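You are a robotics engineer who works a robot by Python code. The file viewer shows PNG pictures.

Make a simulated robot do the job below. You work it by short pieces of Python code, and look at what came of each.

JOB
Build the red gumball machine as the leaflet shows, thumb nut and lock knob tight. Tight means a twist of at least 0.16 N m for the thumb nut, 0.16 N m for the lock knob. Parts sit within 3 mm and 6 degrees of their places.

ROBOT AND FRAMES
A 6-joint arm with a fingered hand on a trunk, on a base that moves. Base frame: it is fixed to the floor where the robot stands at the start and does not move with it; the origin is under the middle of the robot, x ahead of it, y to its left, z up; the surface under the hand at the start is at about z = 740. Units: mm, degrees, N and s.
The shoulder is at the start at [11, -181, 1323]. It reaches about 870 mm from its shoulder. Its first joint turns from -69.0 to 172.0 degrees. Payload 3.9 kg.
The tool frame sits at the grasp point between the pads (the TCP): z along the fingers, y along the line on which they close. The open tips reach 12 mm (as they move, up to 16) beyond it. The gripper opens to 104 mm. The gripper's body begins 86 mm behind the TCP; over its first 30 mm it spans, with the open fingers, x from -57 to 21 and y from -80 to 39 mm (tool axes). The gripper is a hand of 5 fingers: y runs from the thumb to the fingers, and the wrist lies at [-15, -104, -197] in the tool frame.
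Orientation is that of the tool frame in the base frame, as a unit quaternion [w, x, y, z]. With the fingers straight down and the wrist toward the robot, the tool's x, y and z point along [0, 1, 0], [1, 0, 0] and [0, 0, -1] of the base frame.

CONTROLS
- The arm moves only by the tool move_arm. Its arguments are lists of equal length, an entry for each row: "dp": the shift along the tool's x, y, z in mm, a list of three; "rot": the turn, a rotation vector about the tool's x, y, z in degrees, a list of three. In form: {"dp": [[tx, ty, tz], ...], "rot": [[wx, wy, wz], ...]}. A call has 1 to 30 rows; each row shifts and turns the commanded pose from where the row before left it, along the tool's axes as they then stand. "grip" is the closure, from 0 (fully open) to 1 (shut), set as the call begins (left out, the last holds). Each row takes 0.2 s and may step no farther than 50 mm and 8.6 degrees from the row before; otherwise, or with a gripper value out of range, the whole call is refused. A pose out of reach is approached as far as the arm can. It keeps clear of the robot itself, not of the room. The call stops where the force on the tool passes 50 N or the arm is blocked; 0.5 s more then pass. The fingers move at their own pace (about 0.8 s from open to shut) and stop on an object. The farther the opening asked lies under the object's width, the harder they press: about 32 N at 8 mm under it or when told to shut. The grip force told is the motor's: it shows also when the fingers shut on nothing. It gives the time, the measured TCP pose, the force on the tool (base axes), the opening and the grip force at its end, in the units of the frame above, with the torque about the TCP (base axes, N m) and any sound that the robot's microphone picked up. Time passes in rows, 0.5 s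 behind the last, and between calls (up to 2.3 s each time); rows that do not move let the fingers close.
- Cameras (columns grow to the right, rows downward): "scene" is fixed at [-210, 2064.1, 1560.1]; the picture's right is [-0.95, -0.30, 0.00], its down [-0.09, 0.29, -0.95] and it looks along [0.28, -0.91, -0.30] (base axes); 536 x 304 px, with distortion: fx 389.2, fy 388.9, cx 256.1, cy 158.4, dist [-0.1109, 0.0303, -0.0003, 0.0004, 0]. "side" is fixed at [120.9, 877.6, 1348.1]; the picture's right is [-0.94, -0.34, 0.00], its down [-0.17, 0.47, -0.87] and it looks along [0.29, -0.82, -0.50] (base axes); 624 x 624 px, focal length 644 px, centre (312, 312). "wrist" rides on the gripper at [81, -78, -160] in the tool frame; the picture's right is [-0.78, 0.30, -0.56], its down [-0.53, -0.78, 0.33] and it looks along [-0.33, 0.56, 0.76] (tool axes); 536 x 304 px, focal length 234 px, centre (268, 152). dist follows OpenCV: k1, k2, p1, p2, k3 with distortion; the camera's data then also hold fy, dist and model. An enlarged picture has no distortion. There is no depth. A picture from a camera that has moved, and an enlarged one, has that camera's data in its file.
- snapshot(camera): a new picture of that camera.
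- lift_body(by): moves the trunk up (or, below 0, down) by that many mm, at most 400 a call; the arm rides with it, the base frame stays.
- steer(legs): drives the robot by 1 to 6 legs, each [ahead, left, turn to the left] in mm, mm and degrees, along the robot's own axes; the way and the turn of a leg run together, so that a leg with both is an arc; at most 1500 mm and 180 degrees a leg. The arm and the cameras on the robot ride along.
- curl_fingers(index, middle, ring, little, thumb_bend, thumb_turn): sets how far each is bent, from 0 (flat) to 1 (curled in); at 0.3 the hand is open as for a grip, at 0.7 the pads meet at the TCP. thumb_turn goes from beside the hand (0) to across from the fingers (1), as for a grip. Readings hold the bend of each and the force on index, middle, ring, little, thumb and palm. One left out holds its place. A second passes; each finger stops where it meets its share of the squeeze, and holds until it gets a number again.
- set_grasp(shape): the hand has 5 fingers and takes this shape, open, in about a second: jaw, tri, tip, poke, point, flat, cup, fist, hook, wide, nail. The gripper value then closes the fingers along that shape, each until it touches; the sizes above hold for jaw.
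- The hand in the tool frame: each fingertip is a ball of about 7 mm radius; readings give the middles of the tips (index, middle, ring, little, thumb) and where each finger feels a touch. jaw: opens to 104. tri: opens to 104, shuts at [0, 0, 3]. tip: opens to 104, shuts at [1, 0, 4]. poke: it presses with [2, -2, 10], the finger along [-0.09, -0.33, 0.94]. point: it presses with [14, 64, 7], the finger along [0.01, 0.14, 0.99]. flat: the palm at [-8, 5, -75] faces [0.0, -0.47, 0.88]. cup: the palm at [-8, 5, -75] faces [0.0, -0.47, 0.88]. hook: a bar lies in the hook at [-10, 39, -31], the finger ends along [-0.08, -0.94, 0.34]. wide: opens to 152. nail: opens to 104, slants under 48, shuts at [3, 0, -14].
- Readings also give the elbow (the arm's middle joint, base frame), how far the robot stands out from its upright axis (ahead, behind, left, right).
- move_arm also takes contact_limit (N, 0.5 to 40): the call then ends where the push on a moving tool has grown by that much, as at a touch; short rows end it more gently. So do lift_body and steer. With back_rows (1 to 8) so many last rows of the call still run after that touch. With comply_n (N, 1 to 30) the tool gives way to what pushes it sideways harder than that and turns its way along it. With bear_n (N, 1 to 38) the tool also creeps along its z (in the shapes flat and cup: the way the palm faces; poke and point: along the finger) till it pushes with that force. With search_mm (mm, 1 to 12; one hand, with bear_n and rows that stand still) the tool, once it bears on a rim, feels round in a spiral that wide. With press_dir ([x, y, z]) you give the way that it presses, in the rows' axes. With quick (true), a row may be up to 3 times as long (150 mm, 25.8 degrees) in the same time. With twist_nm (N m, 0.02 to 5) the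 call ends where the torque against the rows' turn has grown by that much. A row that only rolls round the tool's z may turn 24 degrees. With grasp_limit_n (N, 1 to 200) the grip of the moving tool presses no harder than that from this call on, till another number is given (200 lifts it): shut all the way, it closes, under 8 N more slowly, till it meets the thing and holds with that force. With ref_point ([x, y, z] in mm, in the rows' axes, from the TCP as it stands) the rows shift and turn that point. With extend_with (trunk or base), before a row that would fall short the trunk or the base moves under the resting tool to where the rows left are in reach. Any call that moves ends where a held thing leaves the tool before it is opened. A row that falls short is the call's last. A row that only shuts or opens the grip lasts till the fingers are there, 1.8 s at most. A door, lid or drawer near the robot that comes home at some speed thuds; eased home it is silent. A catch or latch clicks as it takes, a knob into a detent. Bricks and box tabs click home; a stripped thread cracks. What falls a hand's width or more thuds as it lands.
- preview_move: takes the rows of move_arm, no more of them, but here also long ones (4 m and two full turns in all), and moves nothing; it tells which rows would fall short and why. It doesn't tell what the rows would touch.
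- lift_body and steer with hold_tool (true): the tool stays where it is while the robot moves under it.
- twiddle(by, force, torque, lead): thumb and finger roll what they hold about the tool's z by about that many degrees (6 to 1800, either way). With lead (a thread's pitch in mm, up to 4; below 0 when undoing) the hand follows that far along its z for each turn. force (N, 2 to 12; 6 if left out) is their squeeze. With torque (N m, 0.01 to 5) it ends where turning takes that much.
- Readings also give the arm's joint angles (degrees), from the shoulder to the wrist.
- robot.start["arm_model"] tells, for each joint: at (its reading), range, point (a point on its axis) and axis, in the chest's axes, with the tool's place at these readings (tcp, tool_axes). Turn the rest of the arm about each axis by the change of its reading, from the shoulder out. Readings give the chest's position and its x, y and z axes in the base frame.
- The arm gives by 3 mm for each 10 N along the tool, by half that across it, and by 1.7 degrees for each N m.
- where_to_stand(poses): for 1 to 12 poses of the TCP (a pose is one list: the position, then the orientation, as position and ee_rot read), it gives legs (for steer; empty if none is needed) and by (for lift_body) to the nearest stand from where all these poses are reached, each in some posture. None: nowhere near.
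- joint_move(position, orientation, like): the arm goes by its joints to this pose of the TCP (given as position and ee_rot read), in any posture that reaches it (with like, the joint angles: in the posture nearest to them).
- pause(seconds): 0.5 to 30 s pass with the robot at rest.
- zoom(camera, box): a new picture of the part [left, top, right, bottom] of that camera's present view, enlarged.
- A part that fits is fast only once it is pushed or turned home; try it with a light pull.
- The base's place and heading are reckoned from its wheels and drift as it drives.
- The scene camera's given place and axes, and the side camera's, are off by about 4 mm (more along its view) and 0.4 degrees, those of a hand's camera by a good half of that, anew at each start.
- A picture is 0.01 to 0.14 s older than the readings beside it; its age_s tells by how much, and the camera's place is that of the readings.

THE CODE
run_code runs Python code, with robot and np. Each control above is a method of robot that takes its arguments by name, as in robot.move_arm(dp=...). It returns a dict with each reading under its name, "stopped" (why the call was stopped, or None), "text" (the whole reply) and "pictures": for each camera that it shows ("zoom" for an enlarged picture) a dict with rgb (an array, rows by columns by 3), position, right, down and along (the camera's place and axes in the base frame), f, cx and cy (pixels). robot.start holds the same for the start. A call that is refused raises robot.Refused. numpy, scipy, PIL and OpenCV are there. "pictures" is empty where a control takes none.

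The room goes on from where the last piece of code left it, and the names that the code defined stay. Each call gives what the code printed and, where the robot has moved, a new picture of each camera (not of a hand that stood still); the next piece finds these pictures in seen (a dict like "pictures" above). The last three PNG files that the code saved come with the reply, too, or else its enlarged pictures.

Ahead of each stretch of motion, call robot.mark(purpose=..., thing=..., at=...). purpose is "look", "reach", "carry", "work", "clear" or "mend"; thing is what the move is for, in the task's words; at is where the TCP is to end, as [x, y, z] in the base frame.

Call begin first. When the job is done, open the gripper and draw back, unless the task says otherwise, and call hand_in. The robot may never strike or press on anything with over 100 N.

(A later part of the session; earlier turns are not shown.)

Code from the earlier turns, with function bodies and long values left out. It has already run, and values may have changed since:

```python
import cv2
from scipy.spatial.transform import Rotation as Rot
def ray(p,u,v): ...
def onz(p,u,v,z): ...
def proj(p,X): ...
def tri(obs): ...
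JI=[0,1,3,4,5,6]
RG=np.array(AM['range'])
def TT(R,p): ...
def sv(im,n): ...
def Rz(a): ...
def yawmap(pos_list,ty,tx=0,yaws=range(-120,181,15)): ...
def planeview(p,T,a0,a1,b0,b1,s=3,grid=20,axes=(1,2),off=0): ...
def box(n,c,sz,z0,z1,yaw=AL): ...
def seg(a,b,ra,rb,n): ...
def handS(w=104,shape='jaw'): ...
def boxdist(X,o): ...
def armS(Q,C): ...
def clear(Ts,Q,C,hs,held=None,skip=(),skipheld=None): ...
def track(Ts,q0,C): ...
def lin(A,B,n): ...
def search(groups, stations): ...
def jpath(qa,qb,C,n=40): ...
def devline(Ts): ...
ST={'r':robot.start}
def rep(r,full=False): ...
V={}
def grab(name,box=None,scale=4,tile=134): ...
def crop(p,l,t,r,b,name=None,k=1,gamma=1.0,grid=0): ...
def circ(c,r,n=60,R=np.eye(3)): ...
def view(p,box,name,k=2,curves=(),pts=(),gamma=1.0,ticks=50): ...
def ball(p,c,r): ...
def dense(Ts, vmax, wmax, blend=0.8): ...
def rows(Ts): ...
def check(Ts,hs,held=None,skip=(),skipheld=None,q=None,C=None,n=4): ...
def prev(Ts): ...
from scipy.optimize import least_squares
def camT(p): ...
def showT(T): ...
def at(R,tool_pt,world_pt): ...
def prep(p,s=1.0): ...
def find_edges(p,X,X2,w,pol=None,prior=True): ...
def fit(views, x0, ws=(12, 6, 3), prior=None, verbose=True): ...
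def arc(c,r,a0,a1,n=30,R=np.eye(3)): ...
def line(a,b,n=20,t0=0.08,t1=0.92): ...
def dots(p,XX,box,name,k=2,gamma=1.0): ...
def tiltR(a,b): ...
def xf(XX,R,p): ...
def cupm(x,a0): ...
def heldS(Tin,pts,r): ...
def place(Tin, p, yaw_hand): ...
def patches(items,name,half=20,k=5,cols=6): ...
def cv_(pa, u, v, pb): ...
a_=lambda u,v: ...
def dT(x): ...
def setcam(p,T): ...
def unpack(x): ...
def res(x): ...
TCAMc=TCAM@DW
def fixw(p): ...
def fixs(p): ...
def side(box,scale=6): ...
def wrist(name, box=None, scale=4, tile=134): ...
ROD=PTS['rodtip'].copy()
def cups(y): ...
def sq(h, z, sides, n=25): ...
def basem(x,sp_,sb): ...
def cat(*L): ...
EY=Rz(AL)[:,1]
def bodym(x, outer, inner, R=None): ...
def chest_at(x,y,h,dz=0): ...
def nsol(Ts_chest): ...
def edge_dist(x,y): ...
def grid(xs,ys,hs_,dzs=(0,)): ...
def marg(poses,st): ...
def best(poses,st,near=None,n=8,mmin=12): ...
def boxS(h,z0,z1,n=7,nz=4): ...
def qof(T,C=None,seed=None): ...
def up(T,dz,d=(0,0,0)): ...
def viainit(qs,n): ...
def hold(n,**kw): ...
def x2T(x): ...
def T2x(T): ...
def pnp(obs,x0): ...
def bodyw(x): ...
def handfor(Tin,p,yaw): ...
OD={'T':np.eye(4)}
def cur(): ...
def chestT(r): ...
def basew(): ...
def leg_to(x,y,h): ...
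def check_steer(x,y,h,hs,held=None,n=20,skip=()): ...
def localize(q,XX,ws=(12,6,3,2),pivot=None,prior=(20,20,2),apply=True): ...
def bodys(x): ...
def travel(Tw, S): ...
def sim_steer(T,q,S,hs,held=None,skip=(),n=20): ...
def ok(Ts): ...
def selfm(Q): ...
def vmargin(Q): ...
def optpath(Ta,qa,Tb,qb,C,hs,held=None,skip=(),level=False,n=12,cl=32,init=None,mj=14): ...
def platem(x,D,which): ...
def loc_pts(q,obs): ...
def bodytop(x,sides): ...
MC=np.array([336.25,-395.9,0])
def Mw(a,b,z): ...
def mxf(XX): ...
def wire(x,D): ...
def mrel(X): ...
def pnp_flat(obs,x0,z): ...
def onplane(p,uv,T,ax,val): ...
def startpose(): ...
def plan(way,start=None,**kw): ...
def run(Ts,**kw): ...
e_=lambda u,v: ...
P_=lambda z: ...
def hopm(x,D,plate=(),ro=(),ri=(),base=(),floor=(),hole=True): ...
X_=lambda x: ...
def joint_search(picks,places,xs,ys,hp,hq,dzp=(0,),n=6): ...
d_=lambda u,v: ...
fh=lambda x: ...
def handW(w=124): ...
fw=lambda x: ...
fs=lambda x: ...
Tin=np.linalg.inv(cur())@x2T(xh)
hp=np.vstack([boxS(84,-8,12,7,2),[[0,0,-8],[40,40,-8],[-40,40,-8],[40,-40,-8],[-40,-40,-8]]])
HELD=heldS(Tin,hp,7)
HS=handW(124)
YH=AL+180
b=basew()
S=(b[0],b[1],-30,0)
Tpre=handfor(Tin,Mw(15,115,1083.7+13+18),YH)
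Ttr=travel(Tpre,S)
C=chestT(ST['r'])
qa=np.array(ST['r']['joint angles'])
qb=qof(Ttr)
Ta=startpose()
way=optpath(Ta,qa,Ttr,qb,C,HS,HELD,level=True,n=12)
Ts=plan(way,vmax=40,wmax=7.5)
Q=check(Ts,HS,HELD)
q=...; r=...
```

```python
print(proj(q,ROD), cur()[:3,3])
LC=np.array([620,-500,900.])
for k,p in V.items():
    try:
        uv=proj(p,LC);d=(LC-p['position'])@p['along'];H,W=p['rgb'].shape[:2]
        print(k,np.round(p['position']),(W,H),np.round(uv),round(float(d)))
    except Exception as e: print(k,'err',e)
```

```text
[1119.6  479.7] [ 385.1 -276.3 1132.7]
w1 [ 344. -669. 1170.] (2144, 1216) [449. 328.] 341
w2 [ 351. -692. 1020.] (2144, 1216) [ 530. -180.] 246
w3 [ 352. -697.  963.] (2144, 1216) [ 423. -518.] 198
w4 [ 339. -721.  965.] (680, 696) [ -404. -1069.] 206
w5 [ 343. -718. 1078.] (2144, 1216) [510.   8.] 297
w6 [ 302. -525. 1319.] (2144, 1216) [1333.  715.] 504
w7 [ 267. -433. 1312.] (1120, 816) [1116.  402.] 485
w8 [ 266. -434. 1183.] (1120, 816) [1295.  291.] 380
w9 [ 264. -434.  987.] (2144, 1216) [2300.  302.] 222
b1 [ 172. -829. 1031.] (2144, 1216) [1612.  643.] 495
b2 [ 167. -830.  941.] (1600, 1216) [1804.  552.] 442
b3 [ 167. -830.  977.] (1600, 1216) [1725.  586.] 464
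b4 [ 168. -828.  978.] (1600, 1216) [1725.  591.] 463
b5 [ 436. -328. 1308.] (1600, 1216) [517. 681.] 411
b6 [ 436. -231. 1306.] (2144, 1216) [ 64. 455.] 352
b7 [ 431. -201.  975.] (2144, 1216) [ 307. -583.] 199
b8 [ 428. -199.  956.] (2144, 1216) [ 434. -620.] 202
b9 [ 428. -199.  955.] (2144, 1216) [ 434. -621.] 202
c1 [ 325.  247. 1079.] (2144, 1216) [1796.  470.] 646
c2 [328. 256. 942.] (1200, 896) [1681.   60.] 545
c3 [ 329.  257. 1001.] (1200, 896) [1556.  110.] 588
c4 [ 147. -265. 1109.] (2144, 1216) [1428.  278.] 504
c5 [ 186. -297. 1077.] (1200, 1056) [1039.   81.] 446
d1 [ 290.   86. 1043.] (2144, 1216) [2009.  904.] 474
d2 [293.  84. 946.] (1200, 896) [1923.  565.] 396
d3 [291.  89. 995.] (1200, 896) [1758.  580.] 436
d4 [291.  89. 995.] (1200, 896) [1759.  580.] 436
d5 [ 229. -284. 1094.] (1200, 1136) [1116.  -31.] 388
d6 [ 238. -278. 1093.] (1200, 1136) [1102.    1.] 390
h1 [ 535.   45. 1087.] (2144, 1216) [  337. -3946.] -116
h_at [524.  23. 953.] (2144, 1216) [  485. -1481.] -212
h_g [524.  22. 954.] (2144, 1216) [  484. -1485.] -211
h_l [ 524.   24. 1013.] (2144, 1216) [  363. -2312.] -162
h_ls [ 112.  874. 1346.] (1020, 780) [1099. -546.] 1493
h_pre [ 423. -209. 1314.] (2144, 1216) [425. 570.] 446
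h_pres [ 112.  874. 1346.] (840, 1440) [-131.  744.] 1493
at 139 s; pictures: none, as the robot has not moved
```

```python
sift=cv2.SIFT_create(nfeatures=6000,contrastThreshold=0.02)
FE={}
def feats(k):
    if k not in FE:
        g=cv2.cvtColor(np.ascontiguousarray(V[k]['rgb']).astype(np.uint8),cv2.COLOR_RGB2GRAY);kp,d=sift.detectAndCompute(g,None)
        FE[k]=(np.array([p.pt for p in kp])+0.5-0.25,d)
    return FE[k]
def match(a,b,ratio=0.78):
    (pa,da),(pb,db)=feats(a),feats(b);m=cv2.BFMatcher().knnMatch(da,db,k=2)
    g=[(x.queryIdx,x.trainIdx) for x,y in m if x.distance<ratio*y.distance];return np.array(g)
for k in ['b5','b6','w6','b1','c4','c5','w1','d5','d6','b7']:
    g=match('h_pre',k);pa,pb=feats('h_pre')[0][g[:,0]],feats(k)[0][g[:,1]]
    sel=pa[:,0]<760
    H,inl=cv2.findHomography(pa[sel],pb[sel],cv2.RANSAC,2.5) if sel.sum()>8 else (None,np.zeros(1))
    print(k,len(g),sel.sum(),int(inl.sum()) if inl is not None else 0)
view(V['b6'],(0,0,2144,1216),'a.png',k=0.6,pts=[ROD]);view(V['b5'],(0,0,1600,1216),'b.png',k=0.6,pts=[ROD])
```

```text
b5 438 370 184
b6 978 804 493
w6 222 151 30
b1 307 238 49
c4 862 809 611
c5 548 491 265
w1 420 352 136
d5 438 372 125
d6 465 393 158
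b7 244 163 14
at 139 s; pictures: a.png, b.png
```

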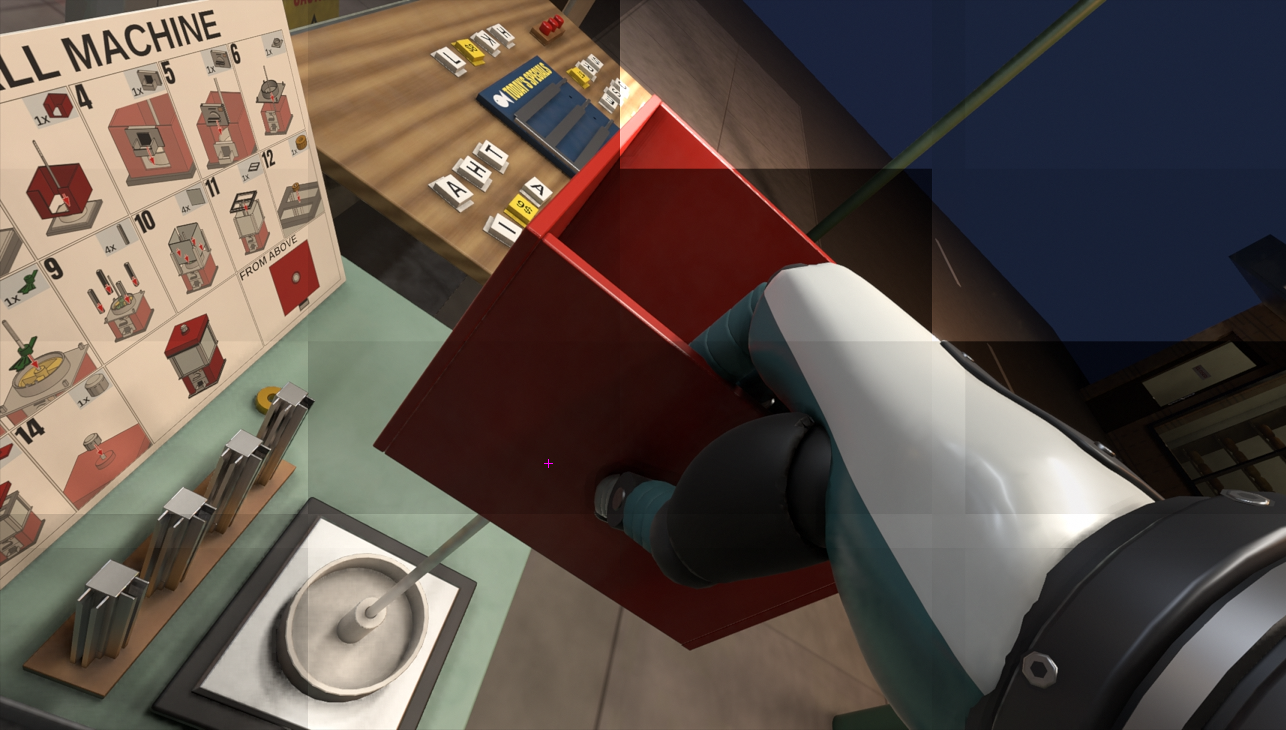

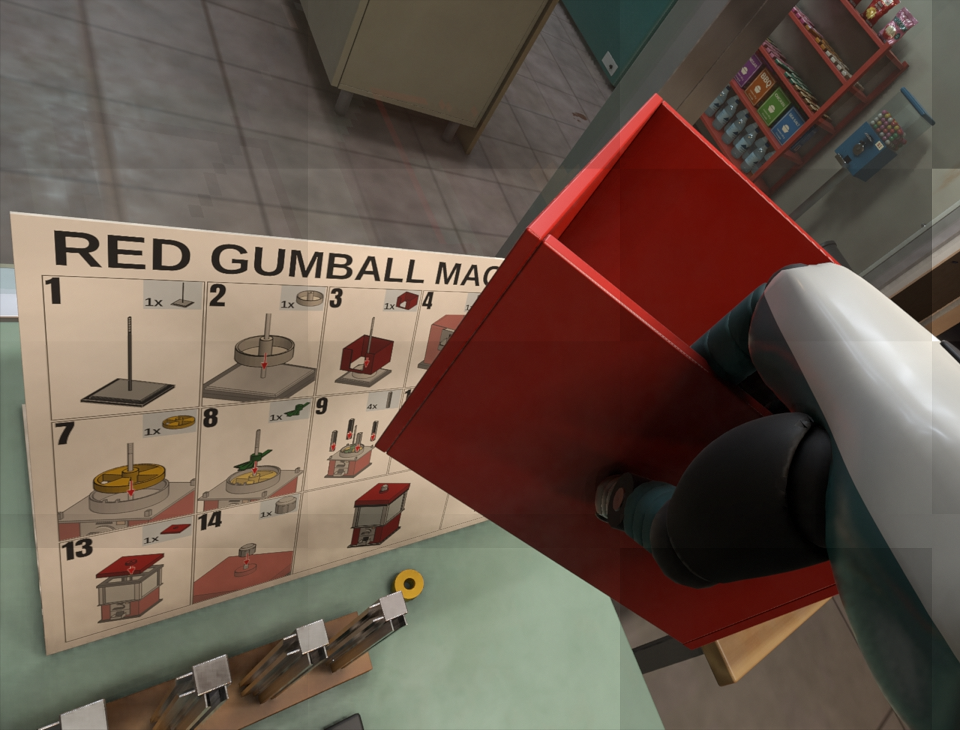

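```python
def rays(p,uv): return np.array([ray(p,u,v) for u,v in uv])
def planehit(p,uv,pl):
    d=rays(p,uv);n=np.array([np.cos(np.radians(pl[1]))*np.cos(np.radians(pl[0])),np.cos(np.radians(pl[1]))*np.sin(np.radians(pl[0])),np.sin(np.radians(pl[1]))])
    return p['position']+d*((pl[2]+(LC-p['position'])@n)/(d@n))[:,None]
def hmatch(a,b):
    g=match(a,b);pa,pb=feats(a)[0][g[:,0]],feats(b)[0][g[:,1]]
    H,inl=cv2.findHomography(pa,pb,cv2.RANSAC,2.5);inl=inl.ravel()>0;return pa[inl],pb[inl]
prs=[('b6','w1'),('b6','b5'),('b5','w1'),('b1','w1'),('b5','w6'),('b6','c4'),('b5','c4'),('w1','c4'),('b6','c5'),('b6','d6'),('b1','w6')]
MM={}
for a,b_ in prs:
    pa,pb=hmatch(a,b_);X=np.array([tri([(V[a],*u),(V[b_],*v)])[0] for u,v in zip(pa,pb)])
    dd=np.linalg.norm(X-LC,axis=1);
    if np.median(dd)>300: print(a,b_,len(pa),'not leaflet');continue
    MM[a,b_]=(pa,pb);u,s_,vt=np.linalg.svd(X-X.mean(0));n=vt[2]*np.sign(vt[2,2])
    e=np.array([tri([(V[a],*u),(V[b_],*v)])[1][0] for u,v in zip(pa,pb)])
    print(a,b_,len(pa),'az %.1f el %.1f d %.1f'%(np.degrees(np.arctan2(n[1],n[0])),np.degrees(np.arcsin(n[2])),(X.mean(0)-LC)@n),'res',np.median(np.linalg.norm(e,axis=1)).round(2))
```

```text
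b6 w1 521 az 171.8 el 30.1 d -2.4 res 1.62
b6 b5 227 az 171.7 el 29.4 d -0.7 res 4.11
b5 w1 52 az 172.0 el 30.0 d -4.8 res 3.87
b1 w1 12 az 172.5 el 29.7 d 3.4 res 0.31
b5 w6 11 az 83.3 el 27.9 d 144.5 res 47.83
b6 c4 543 az 171.7 el 29.8 d -3.5 res 2.53
b5 c4 107 az 171.8 el 29.7 d -8.3 res 1.19
w1 c4 429 az 172.0 el 30.3 d -4.2 res 1.07
b6 c5 290 az 171.8 el 30.0 d -3.0 res 1.91
b6 d6 269 az 171.8 el 29.9 d -1.5 res 3.46
b1 w6 13 not leaflet
at 139 s; pictures: none, as the robot has not moved
```

```python
REF=['b5','b6','w1','c4','c5','d5','d6']
PM={}
for i,a in enumerate(REF):
    for b_ in REF[i+1:]:
        try: pa,pb=hmatch(a,b_)
        except Exception: continue
        Xa=planehit(V[a],pa,[171.9,30,-3]);Xb=planehit(V[b_],pb,[171.9,30,-3]);okk=(np.linalg.norm(Xa-Xb,axis=1)<12)&(np.linalg.norm(Xa-LC,axis=1)<300)
        if okk.sum()>40:
            idx=np.random.RandomState(0).permutation(np.where(okk)[0])[:80];PM[a,b_]=(pa[idx],pb[idx])
print({k:len(v[0]) for k,v in PM.items()})
def light(p): return {k:v for k,v in p.items()}
def pert(p,d):
    T=camT(p);D=TT(Rot.from_rotvec(np.radians(d[3:])).as_matrix()@T[:3,:3],T[:3,3]+d[:3]);return setcam(light(p),D)
def vrays(p,uv):
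    uv=np.asarray(uv);d=np.outer((uv[:,0]-p['cx'])/p['f'],p['right'])+np.outer((uv[:,1]-p['cy'])/p['f'],p['down'])+p['along'];return d/np.linalg.norm(d,axis=1,keepdims=True)
print(vrays(q,[[100,200]]),ray(q,100,200))
rays=vrays
MACH=np.array([Mw(-79.6,79.6,873.6),Mw(79.6,79.6,873.6),Mw(79.6,-79.6,873.6),Mw(-79.6,-79.6,873.6),ROD])
MACH0=np.array([Mw(-79.6,79.6,755),Mw(79.6,79.6,755),Mw(79.6,-79.6,755),Mw(-79.6,-79.6,755)])
def ba(x):
    P={k:pert(V[k],x[3+6*i:9+6*i]) for i,k in enumerate(REF)};o=[]
    for (a,b_),(pa,pb) in PM.items(): o.append((proj(P[b_],planehit(P[a],pa,x[:3]))-pb).ravel()/1.5)
    for i,k in enumerate(REF):
        d=x[3+6*i:9+6*i];o.append(d/np.array([1.5,1.5,0.7,0.15,0.15,0.25] if k[0] in 'cd' else [0.7,0.7,0.7,0.15,0.15,0.15]))
        if k[0] in 'cd': o.append((proj(P[k],MACH[:4])-proj(V[k],MACH[:4])).ravel()/2.5)
        if k=='b6': o.append((proj(P[k],MACH0)-proj(V[k],MACH0)).ravel()/2.0)
    return np.concatenate(o)
s_=least_squares(ba,np.r_[171.9,30,-3,np.zeros(6*len(REF))],loss='soft_l1');PL=s_.x[:3]
print(PL.round(2).tolist(),np.median(np.abs(s_.fun)).round(2));
for i,k in enumerate(REF): print(k,s_.x[3+6*i:9+6*i].round(2).tolist())
VR={k:pert(V[k],s_.x[3+6*i:9+6*i]) for i,k in enumerate(REF)}
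def leafobs(name):
    X=[];U=[];q=V[name]
    for k in REF:
        g=match(name,k)
        if len(g)<10: continue
        pa,pb=feats(name)[0][g[:,0]],feats(k)[0][g[:,1]];Xb=planehit(VR[k],pb,PL)
        d=(Xb-LC);okk=(np.abs(d@EY)<260)&(Xb[:,2]>745)&(Xb[:,2]<1010)&(np.linalg.norm(proj(q,Xb)-pa,axis=1)<90)
        if okk.sum()<10: continue
        H,inl=cv2.findHomography(pa[okk],pb[okk],cv2.RANSAC,2.5);inl=inl.ravel()>0
        X.append(Xb[okk][inl]);U.append(pa[okk][inl])
    return np.vstack(X),np.vstack(U)
def loc_leaf(name,apply=True,sig=(0.7,0.15)):
    q=V[name];X,U=leafobs(name);pv=q['T'][:3,3]
    M=lambda x:TT(Rot.from_rotvec(np.radians([x[4],x[5],x[3]])).as_matrix(),pv+x[:3])@TT(np.eye(3),-pv)
    w=np.sqrt(150/len(X))
    def res(x): return np.r_[(proj(setcam(light(q),M(x)@camT(q)),X)-U).ravel()*w,x/np.array([20,20,sig[0],2,sig[1],sig[1]])]
    s=least_squares(res,np.zeros(6),loss='soft_l1',f_scale=1.0);x=s.x
    print('leaf n',len(X),'x',x.round(2).tolist(),'med',(np.median(np.abs(s.fun[:-6]))/w).round(2))
    if apply:
        D=TT(Rz(x[3]),pv+[x[0],x[1],0])@TT(np.eye(3),-pv);OD['T']=D@OD['T'];q.update(setcam(q,M(x)@camT(q)));q['T']=D@q['T']
    return x
loc_leaf('h_pre',apply=False);loc_leaf('h_pre',apply=False,sig=(5,1))
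```

```text
{('b5', 'b6'): 80, ('b5', 'w1'): 52, ('b5', 'c4'): 80, ('b5', 'c5'): 67, ('b6', 'w1'): 80, ('b6', 'c4'): 80, ('b6', 'c5'): 80, ('b6', 'd5'): 80, ('b6', 'd6'): 80, ('w1', 'c4'): 80, ('w1', 'c5'): 80, ('w1', 'd5'): 80, ('w1', 'd6'): 80, ('c4', 'c5'): 80, ('c4', 'd5'): 80, ('c4', 'd6'): 80, ('c5', 'd5'): 80, ('c5', 'd6'): 80, ('d5', 'd6'): 80}
[[ 0.5 -0.7 -0.5]] [ 0.5 -0.7 -0.5]
[171.89, 29.98, -3.31] 0.17
b5 [-0.93, -0.33, -0.06, 0.11, 0.18, 0.05]
b6 [-0.04, 0.67, 0.14, 0.04, 0.0, 0.09]
w1 [1.22, -0.0, -0.12, -0.03, -0.1, 0.12]
c4 [0.76, -0.41, -0.15, -0.03, -0.08, -0.07]
c5 [-0.24, 0.19, 0.12, -0.03, -0.03, -0.01]
d5 [0.71, 0.58, -0.16, -0.09, 0.13, -0.29]
d6 [0.41, 0.43, -0.18, -0.08, 0.07, -0.25]
leaf n 1948 x [2.08, 3.07, -0.09, 0.52, 0.18, -0.03] med 0.24
leaf n 1948 x [2.03, 3.04, -0.06, 0.53, 0.19, -0.04] med 0.24
at 139 s; pictures: none, as the robot has not moved
```

```python
Tb_=q['T'].copy()
loc_leaf('h_pre'); q=V['h_pre']
q0=setcam(light(q),q['T']@TCAMc)
x0=T2x(q['T']@Tin)
xh=fit([(q0,fw)],x0,ws=(8,4,2),prior=[3,3,2,2,1,1]); print(x0.round(2).tolist())
Tin2=np.linalg.inv(q['T'])@x2T(xh);print(Tin2[:3,3],Tin[:3,3])
s=V['h_pres'];Tx=x2T(xh)
cv=[(circ([0,0,z],61.8)@Tx[:3,:3].T+Tx[:3,3]) for z in (0,33)]+[np.array([[a*89.4,b*89.4,0] for a,b in [(1,1),(1,-1),(-1,-1),(-1,1),(1,1)]])@Tx[:3,:3].T+Tx[:3,3]]+[np.array([ROD+[dx,0,0],ROD+[dx,0,-200]]) for dx in (-4,4)]
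s2=side((315,55,455,200))
view(s2,(0,0,840,870),'a.png',k=1.2,curves=cv,gamma=0.7)
```

```text
leaf n 1948 x [2.08, 3.07, -0.09, 0.52, 0.18, -0.03] med 0.24
fit [386.24, -276.14, 1111.9, 174.12, 0.04, -1.1] sd [0.04, 0.09, 0.18, 0.07, 0.08, 0.07] n 124 med 0.26 inl 0.93
[385.11, -276.06, 1112.32, 173.78, -0.08, 0.14]
[-8.6  3.2 18.9] [-9.3  3.6 18.1]
at 139 s; pictures: a.png
```

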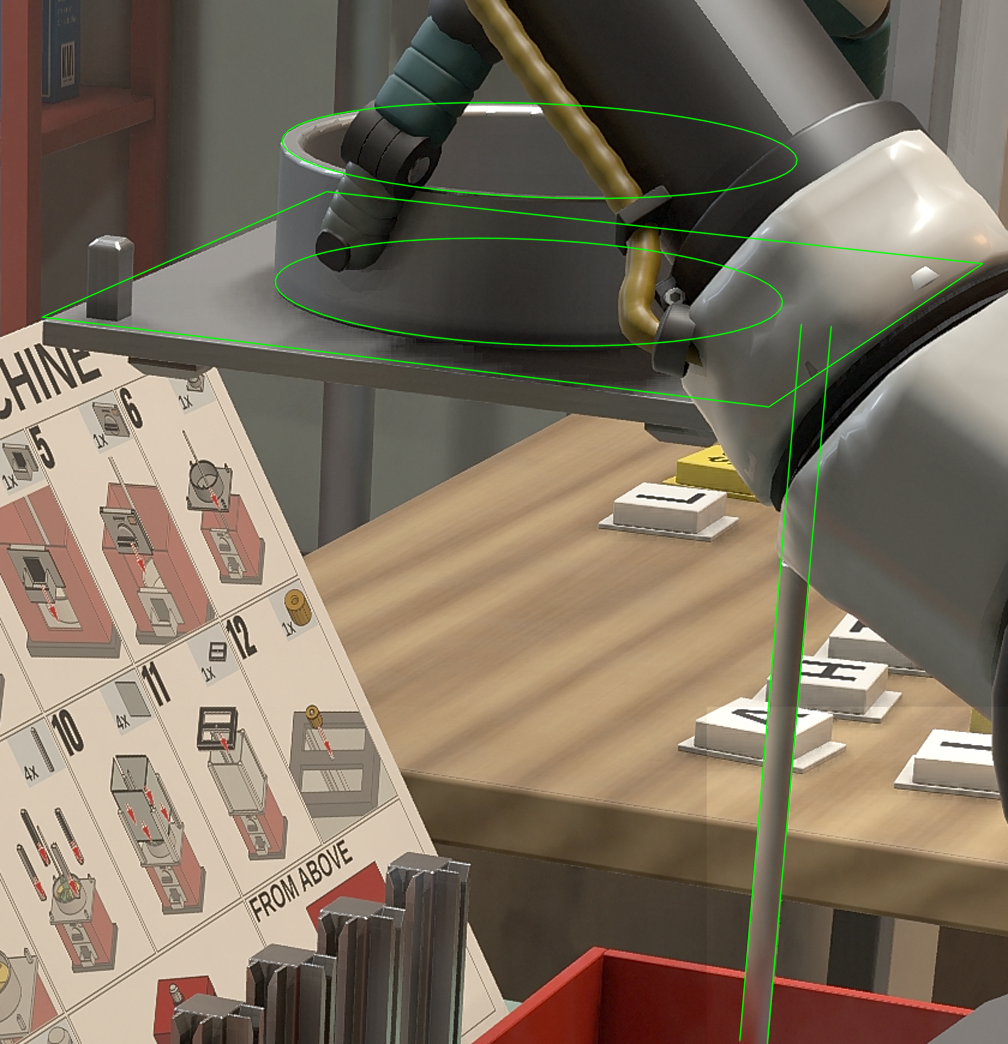

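```python
xh2=xh.copy();xh2[4:]=[0.05,-0.7]
Tin=np.linalg.inv(q['T'])@x2T(xh2); HELD=heldS(Tin,hp,7)
T1=handfor(Tin,[ROD[0],ROD[1],1111],YH);T2=handfor(Tin,[ROD[0],ROD[1],1094.5],YH)
Ts=plan([T1,T2],vmax=26,blend=0.3)
print(np.array([T[:3,3] for T in Ts]).round(1)); check(Ts,HS,HELD,skipheld=('rod',))
robot.mark(purpose='carry',thing='hopper deck',at=[float(v) for v in handfor(Tin,[ROD[0],ROD[1],879.6],YH)[:3,3]])
r=run(Ts)
q=wrist('h_o1')
print(T2x(q['T']@Tin).round(2).tolist())
Tx=q['T']@Tin
z=robot.zoom(camera='wrist',box=[240,182,280,222])['pictures']['zoom']
print(z['rgb'].shape)
view(q,(940,710,1140,910),'a.png',k=4,curves=[circ(ROD,3.15),circ(ROD-[0,0,1],4)])
view(q,(0,0,2144,1216),'b.png',k=0.6)
```

```text
[[ 387.2 -273.2 1132.7]
 [ 382.7 -284.2 1132.6]
 [ 373.6 -306.1 1132.4]
 [ 364.5 -328.  1132.3]
 [ 355.5 -349.9 1132.1]
 [ 346.4 -371.7 1131.9]
 [ 338.  -392.1 1126.9]
 [ 337.4 -393.5 1115.3]]
rows 7 ikerr 0.0 margin 15 maxstep 4 min|q6| 95 qend [ 39.  12.  83. -25. -95.  85.] [(40.3, 'h:rod', 3), (188.0, 'p:post3', 7), (188.3, 'p:post2', 7), (188.5, 'p:post1', 7)]
t141.9 stop: None pos [335.0, -393.2, 1114.9] F [0.4, -0.2, -4.9] M [0.0, -0.04, 0.0] w 120.4 ff 32.0 q [38.4, 12.2, 0.0, 84.7, -25.1, -96.1, 84.6] base [27.0, 252.7, -28.6]
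  err [-1.5  1.9 -0.3] [0.14, -0.31, 0.11]
[334.63, -394.5, 1094.19, 172.15, 0.14, -0.31]
(304, 536, 3)
at 142 s; pictures: scene, wrist, side, a.png, b.png
```

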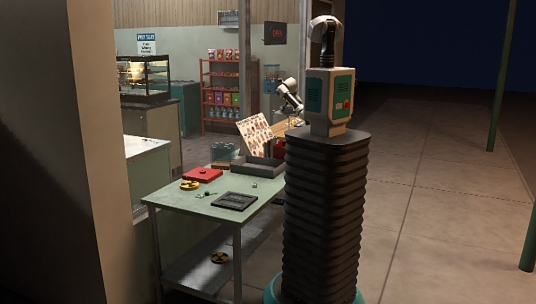

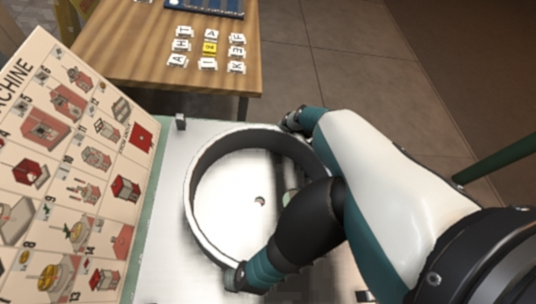

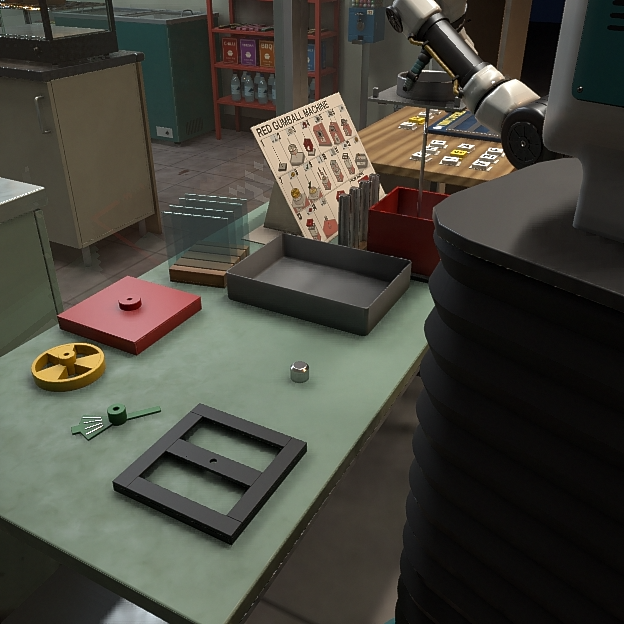

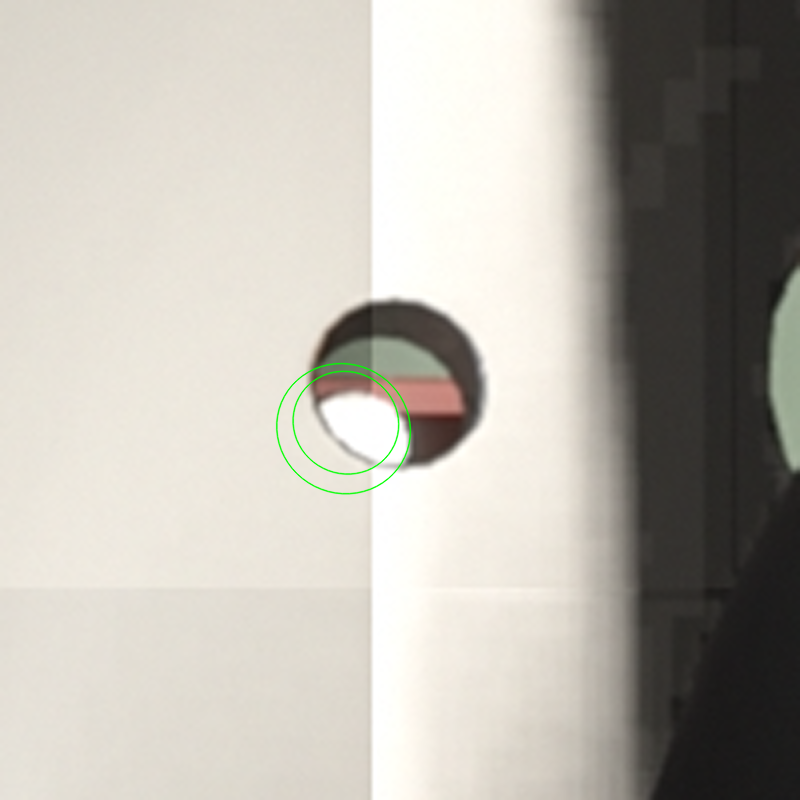

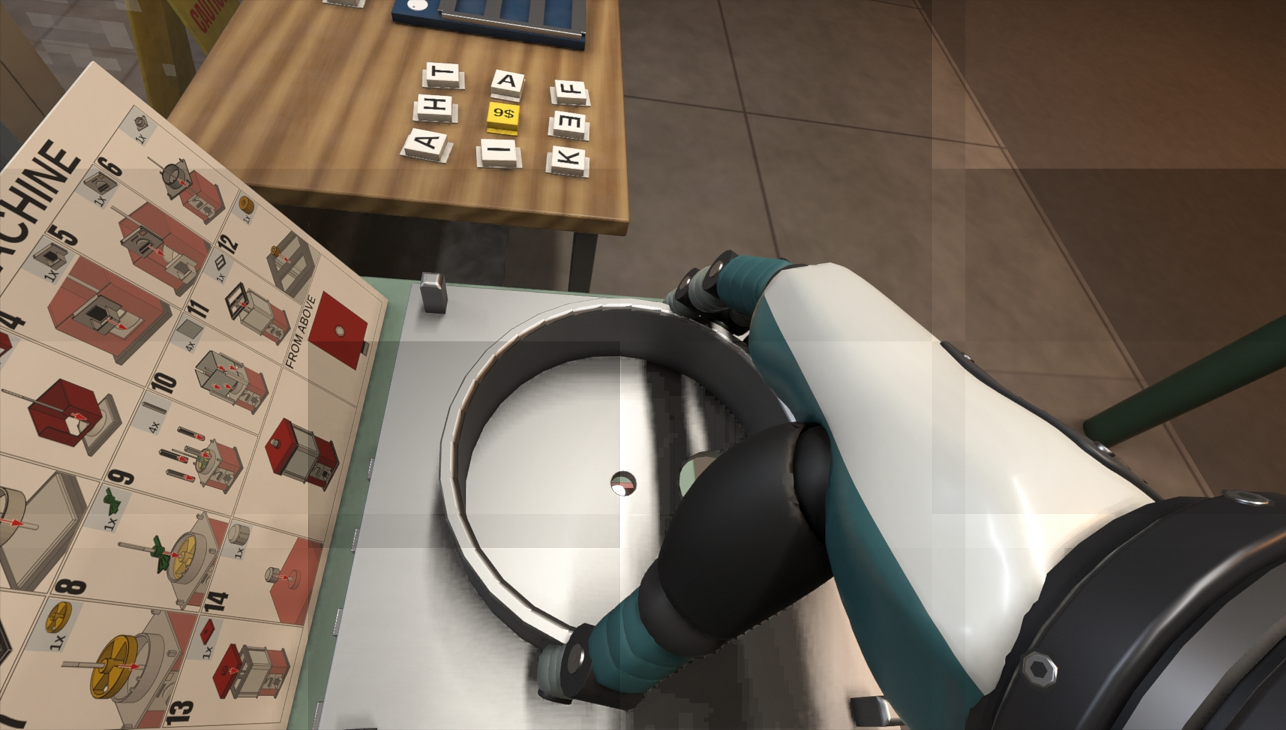

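```python
Tx=q['T']@Tin
rod_o=onz(q,940+358/4,710+444/4,1083.7);hole_o=onz(q,940+398/4,710+383/4,Tx[2,3])
print(rod_o,hole_o,Tx[:3,3],rod_o-hole_o)
print(startpose()[:3,3],cur()[:3,3])
loc_leaf('h_o1',apply=False)
```

```text
[ 335.6 -395.  1083.7] [ 334.7 -394.8 1094.2] [ 334.6 -394.5 1094.2] [  0.8  -0.2 -10.5]
[ 336.3 -392.2 1115.1] [ 335.8 -391.7 1115. ]
leaf n 3739 x [0.53, -0.47, 0.55, -0.09, 0.15, 0.02] med 0.21
at 142 s; pictures: none, as the robot has not moved
```

```python
Tc=cur();T1=Tc.copy();T1[:3,3]+=[0.8,-0.2,-3]
Ts=[startpose(),T1]+[up(T1,-d) for d in (4,8,12,16)]
r=run(Ts,contact_limit=4)
print(r['finger forces'])
q=wrist('h_o2',box=[200,130,334,264]);print(T2x(q['T']@Tin).round(2).tolist())
view(q,(0,0,536,536),'a.png',k=1.5,curves=[circ(ROD,3.15)])
```

```text
t143.2 stop: None pos [335.5, -394.2, 1097.5] F [0.0, 0.2, -4.9] M [0.03, 0.03, 0.01] w 120.4 ff 32.5 q [36.7, 12.1, 0.0, 83.8, -25.1, -93.9, 86.0] base [27.0, 252.7, -28.6]
  err [ 0.2 -1.   1.3] [-0.01, 0.08, -0.01]
[20.7, 11.8, 7.4, 0.1, 38.6, 0.1]
[335.6, -395.75, 1076.45, 172.14, 0.13, -0.23]
at 143 s; pictures: scene, wrist, side, a.png
```

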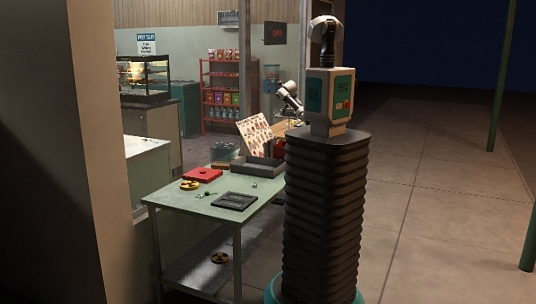

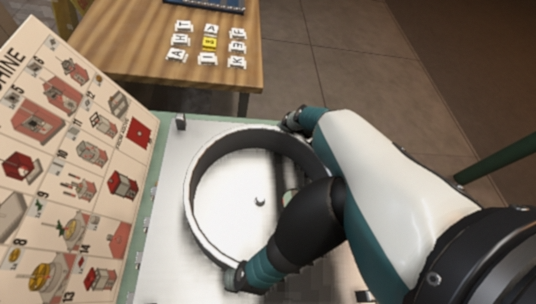

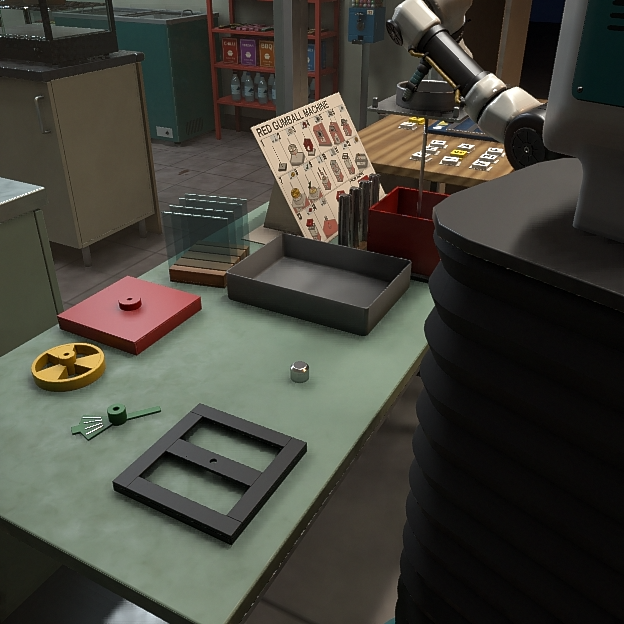

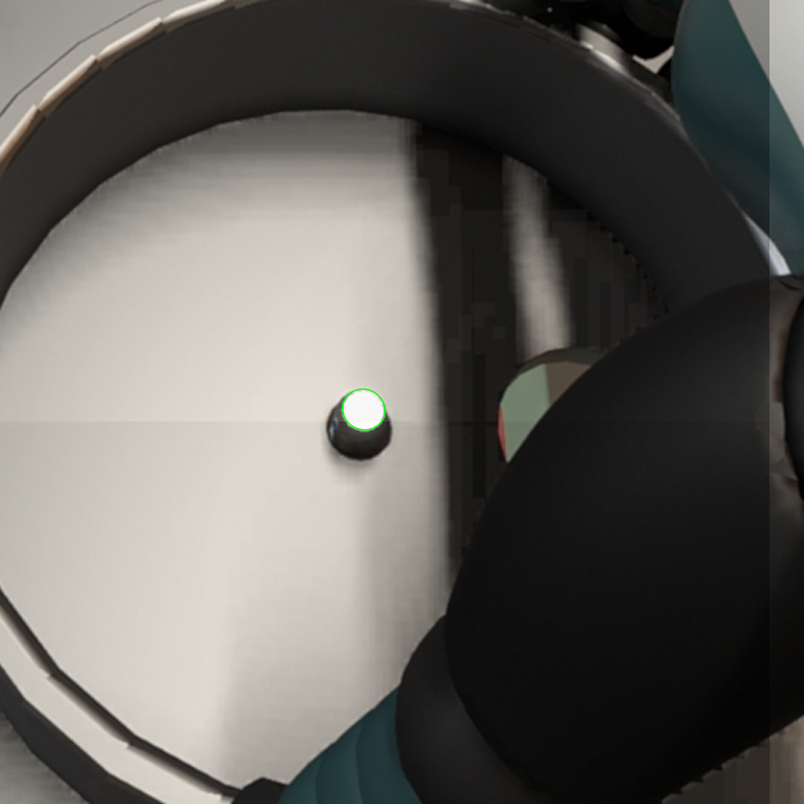

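```python
Tend=handfor(Tin,[MC[0]-0.2,MC[1]+0.2,895],YH)
Ts=plan([Tend],vmax=18)
check(Ts,HS,HELD,skipheld=('rod',)); print(ok(Ts))
r=run(Ts,comply_n=2)
print(r['finger forces'],r['text'][:300])
q=wrist('h_o3');x0=T2x(q['T']@Tin);print(x0.round(2).tolist())
xh=fit([(q,fw)],x0,ws=(8,4,2),prior=[3,3,2,2,1,1])
view(q,(0,0,2144,1216),'a.png',k=0.6,curves=[circ(ROD,3.15)])
s=side((340,90,470,290));Tx=x2T(xh)
cv=[np.array([[a*89.4,b*89.4,0] for a,b in [(1,1),(1,-1),(-1,-1),(-1,1),(1,1)]])@Tx[:3,:3].T+Tx[:3,3]]
view(s,(0,0,780,1200),'b.png',k=0.9,curves=cv,gamma=0.7)
```

```text
rows 12 ikerr 0.0 margin 21 maxstep 3 min|q6| 68 qend [ 28.  10.  63. -29. -68. 102.] [(6.0, 'p:coinfront', 12), (6.9, 'p:wallR', 12), (7.0, 'p:wallB', 12), (7.1, 'p:wallF', 12)]
True
t145.3 stop: stopped in row 8: the force on the tool passed its limit at 56 N (the readings are from after the stop); the commanded pose is now the measured one pos [338.9, -395.1, 1034.1] F [2.7, 5.8, -6.0] M [0.09, -0.09, -0.04] w 104.7 ff 31.7 q [30.4, 11.4, 0.0, 80.2, -26.4, -83.7, 92.3] base [27.3, 252.4, -28.6]
  err [  2.7  -0.6 118.1] [-1.68, -1.77, 0.38]
[0.0, 12.0, 4.4, 0.0, 21.8, 0.0] time_s: 145.3
position: [338.9, -395.1, 1034.1]
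ee_rot: [0.063, 0.942, -0.24, 0.227]
force: [2.7, 5.8, -6.0]
moment: [0.09, -0.09, -0.04]
width: 104.7
finger_force: 31.7
shape: wide
bend: [0.39, 0.24, 0.26, 0.25, 0.38, 0.98]
finger forces: [0.0, 12.0, 4.4, 0.0, 21.8, 0.0]
fingertips: [[5.1, 49.7, 2.
[339.42, -396.87, 1013.15, 172.42, -1.67, -1.77]
fit [339.15, -396.05, 1013.76, 171.51, -3.53, -3.53] sd [0.07, 0.19, 0.3, 0.39, 0.33, 0.17] n 45 med 0.56 inl 0.82
at 145 s; hardest force stop 56 N; pictures: scene, wrist, side, a.png, b.png
```

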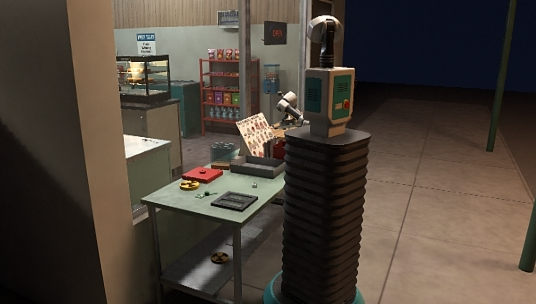

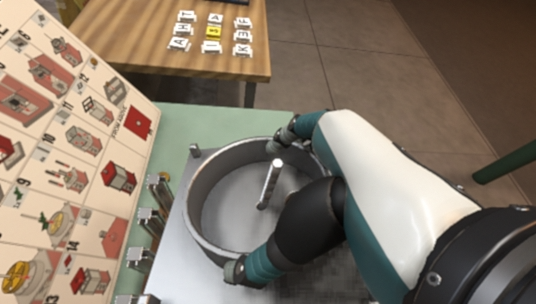

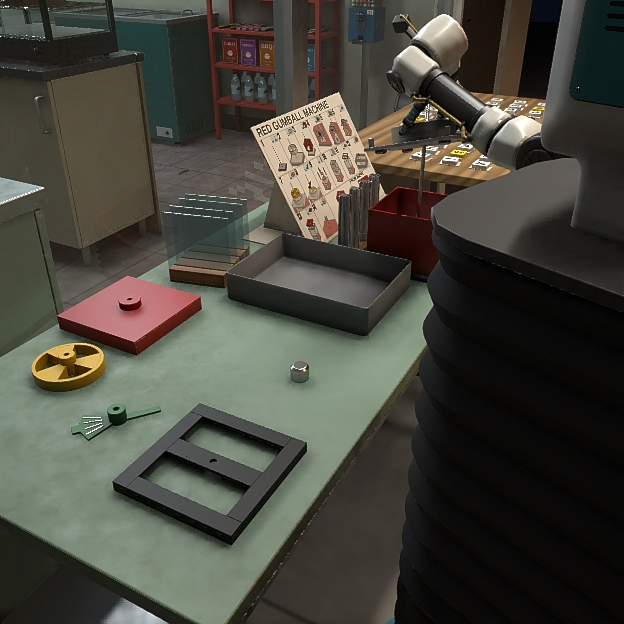

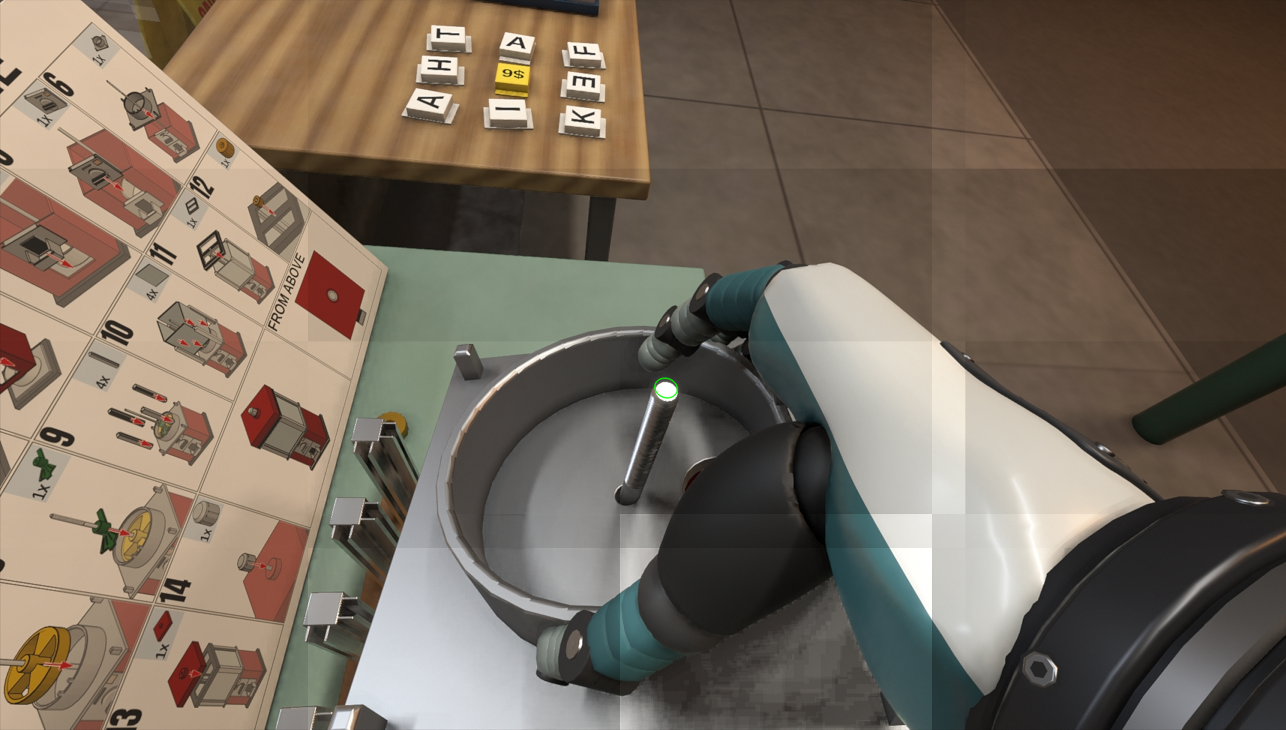

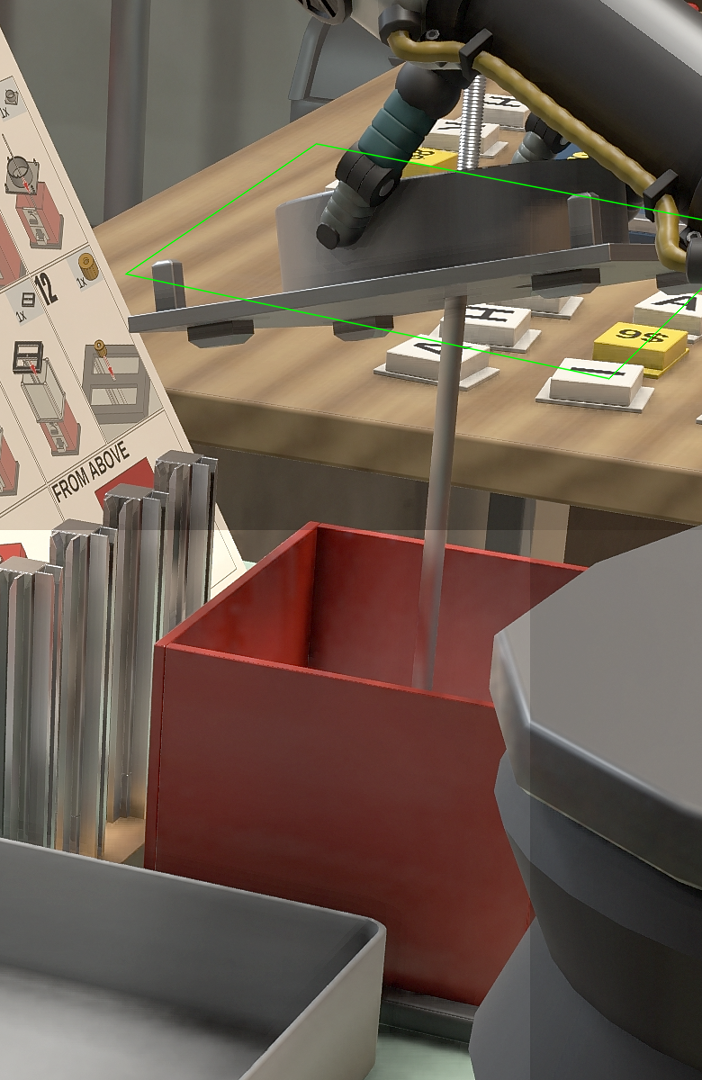

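```python
print(r['text'])
C=chestT(ST['r']);Qs,_=track(Ts,[36.7,12.1,0,83.8,-25.1,-93.9,86.0],C)
Xa,ra=armS(Qs,C)
for i,T in enumerate(Ts):
    Hx=T@Tin;loc=(Xa[i]-Hx[:3,3])@Hx[:3,:3]
    d=np.linalg.norm(np.maximum(0,np.abs(loc-[0,0,2])-[89.4,89.4,16]),axis=1)-ra;j=d.argmin()
    rodt=(np.linalg.inv(T)@np.r_[ROD,1])[:3]
    print(i,round(Hx[2,3]),'arm-deck %.0f'%d[j],j,loc[j].round(),ra[j],'rod tip in tool',rodt.round())
s=side((360,10,560,200));view(s,(0,0,1200,1140),'b.png',k=1,gamma=0.7)
z=robot.zoom(camera='scene',box=[250,80,340,170])['pictures']['zoom'];sv(z['rgb'],'c.png')
```

```text
time_s: 145.3
position: [338.9, -395.1, 1034.1]
ee_rot: [0.063, 0.942, -0.24, 0.227]
force: [2.7, 5.8, -6.0]
moment: [0.09, -0.09, -0.04]
width: 104.7
finger_force: 31.7
shape: wide
bend: [0.39, 0.24, 0.26, 0.25, 0.38, 0.98]
finger forces: [0.0, 12.0, 4.4, 0.0, 21.8, 0.0]
fingertips: [[5.1, 49.7, 2.2], [-14.4, 70.2, -2.4], [-29.0, 66.5, -3.3], [-42.5, 60.8, -21.4], [1.9, -57.8, 0.7]]
touch: [-, [-12.3, 66.5, -1.0], [-26.8, 60.9, -1.4], -, [1.5, -52.5, 2.0]]
joint angles: [30.4, 11.4, 0.0, 80.2, -26.4, -83.7, 92.3]
elbow: [82.5, -58.5, 1085.4]
joints allow a turn about the tool's z of: [90.0, -240.0]
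trunk travel left (down, up): [-454.0, 3.0]
robot x, y, heading: [27.3, 252.4, -28.6]
stands out: [598.0, 305.0, 284.0, 504.0]
chest position: [0.6, 265.9, 1351.9]
chest axes: [[0.878, -0.4787, -0.0012], [0.4787, 0.878, 0.0004], [0.0008, -0.0009, 1.0]]
stops so far: 1, the hardest at 56 N
stopped in row 8: the force on the tool passed its limit at 56 N (the readings are from after the stop); the commanded pose is now the measured one
0 1076 arm-deck 107 7 [ 100. -207.  110.] 42.0 rod tip in tool [-5.  4. 12.]
1 1068 arm-deck 109 7 [ 101. -207.  111.] 42.0 rod tip in tool [-1.  4.  5.]
2 1051 arm-deck 112 7 [ 104. -209.  115.] 42.0 rod tip in tool [  6.   4. -10.]
3 1035 arm-deck 116 7 [ 107. -210.  118.] 42.0 rod tip in tool [ 13.   4. -25.]
4 1018 arm-deck 119 8 [  65. -194.  141.] 42.0 rod tip in tool [ 20.   4. -40.]
5 1002 arm-deck 119 9 [  22. -176.  159.] 46.0 rod tip in tool [ 27.   3. -55.]
6 986 arm-deck 119 9 [  24. -176.  158.] 46.0 rod tip in tool [ 33.   3. -70.]
7 969 arm-deck 119 9 [  25. -177.  158.] 46.0 rod tip in tool [ 40.   3. -85.]
8 953 arm-deck 119 9 [  26. -177.  157.] 46.0 rod tip in tool [  47.    3. -100.]
9 936 arm-deck 118 9 [  28. -177.  157.] 46.0 rod tip in tool [  54.    3. -115.]
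10 920 arm-deck 118 9 [  29. -178.  156.] 46.0 rod tip in tool [  61.    3. -130.]
11 903 arm-deck 118 9 [  31. -178.  156.] 46.0 rod tip in tool [  68.    3. -145.]
12 895 arm-deck 118 9 [  32. -178.  155.] 46.0 rod tip in tool [  71.    4. -152.]
at 145 s; pictures: b.png, c.png
```

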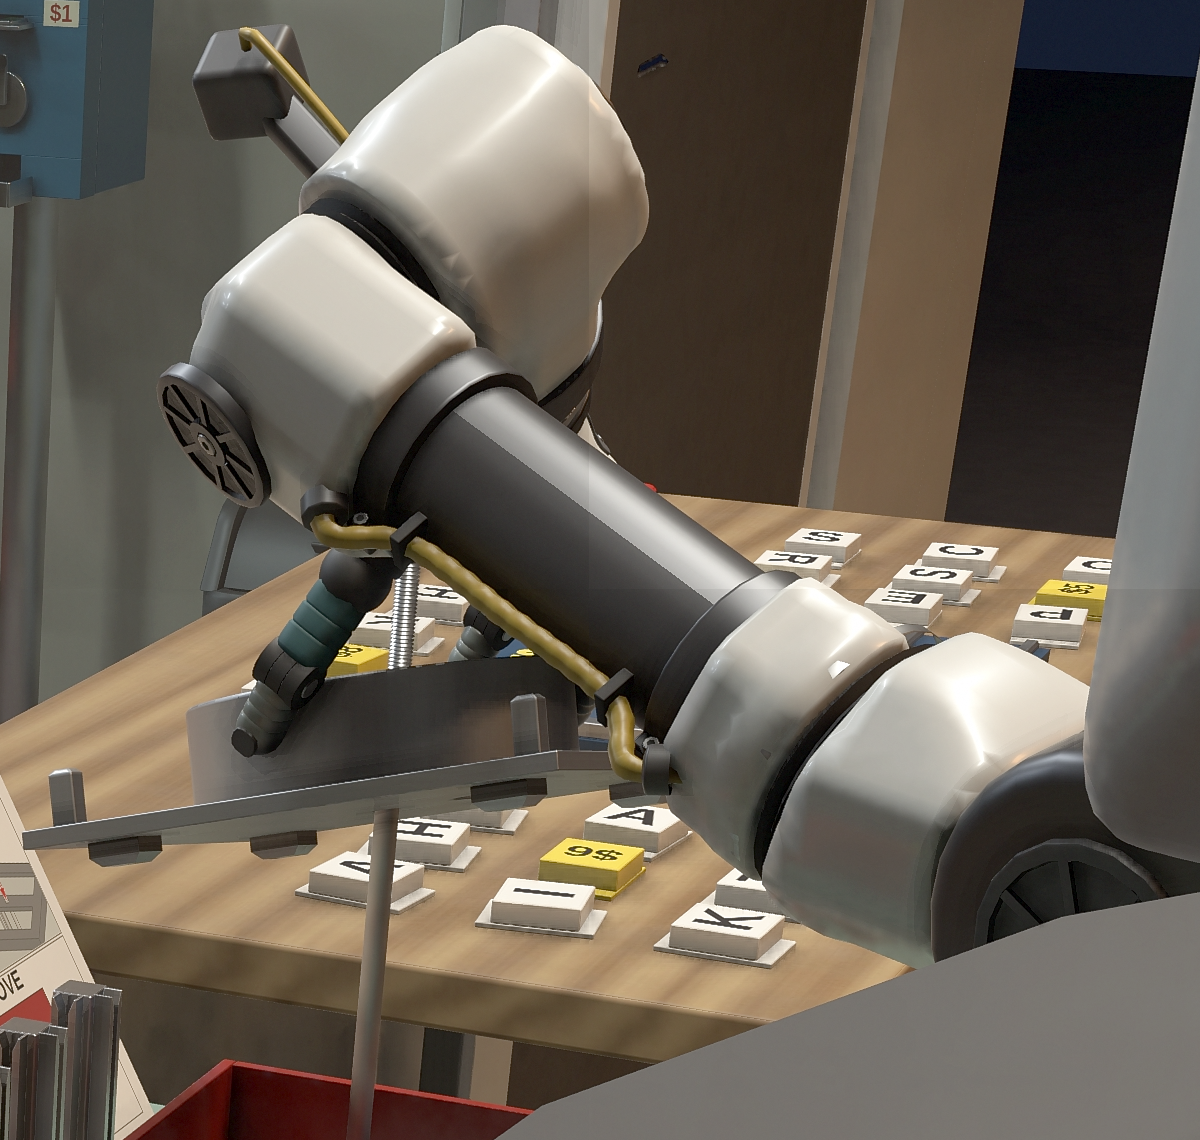

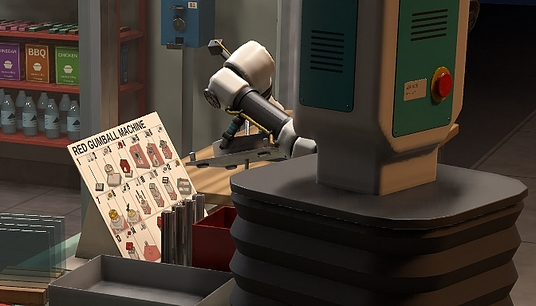

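```python
q=V['h_o3']; s=side((360,105,490,170)); V['h_o3s']=s
view(s,(0,0,780,390),'b.png',k=2,gamma=0.7)
view(q,(550,480,1600,1216),'a.png',k=1.3,gamma=0.8)
```

```text
at 145 s; pictures: b.png, a.png
```

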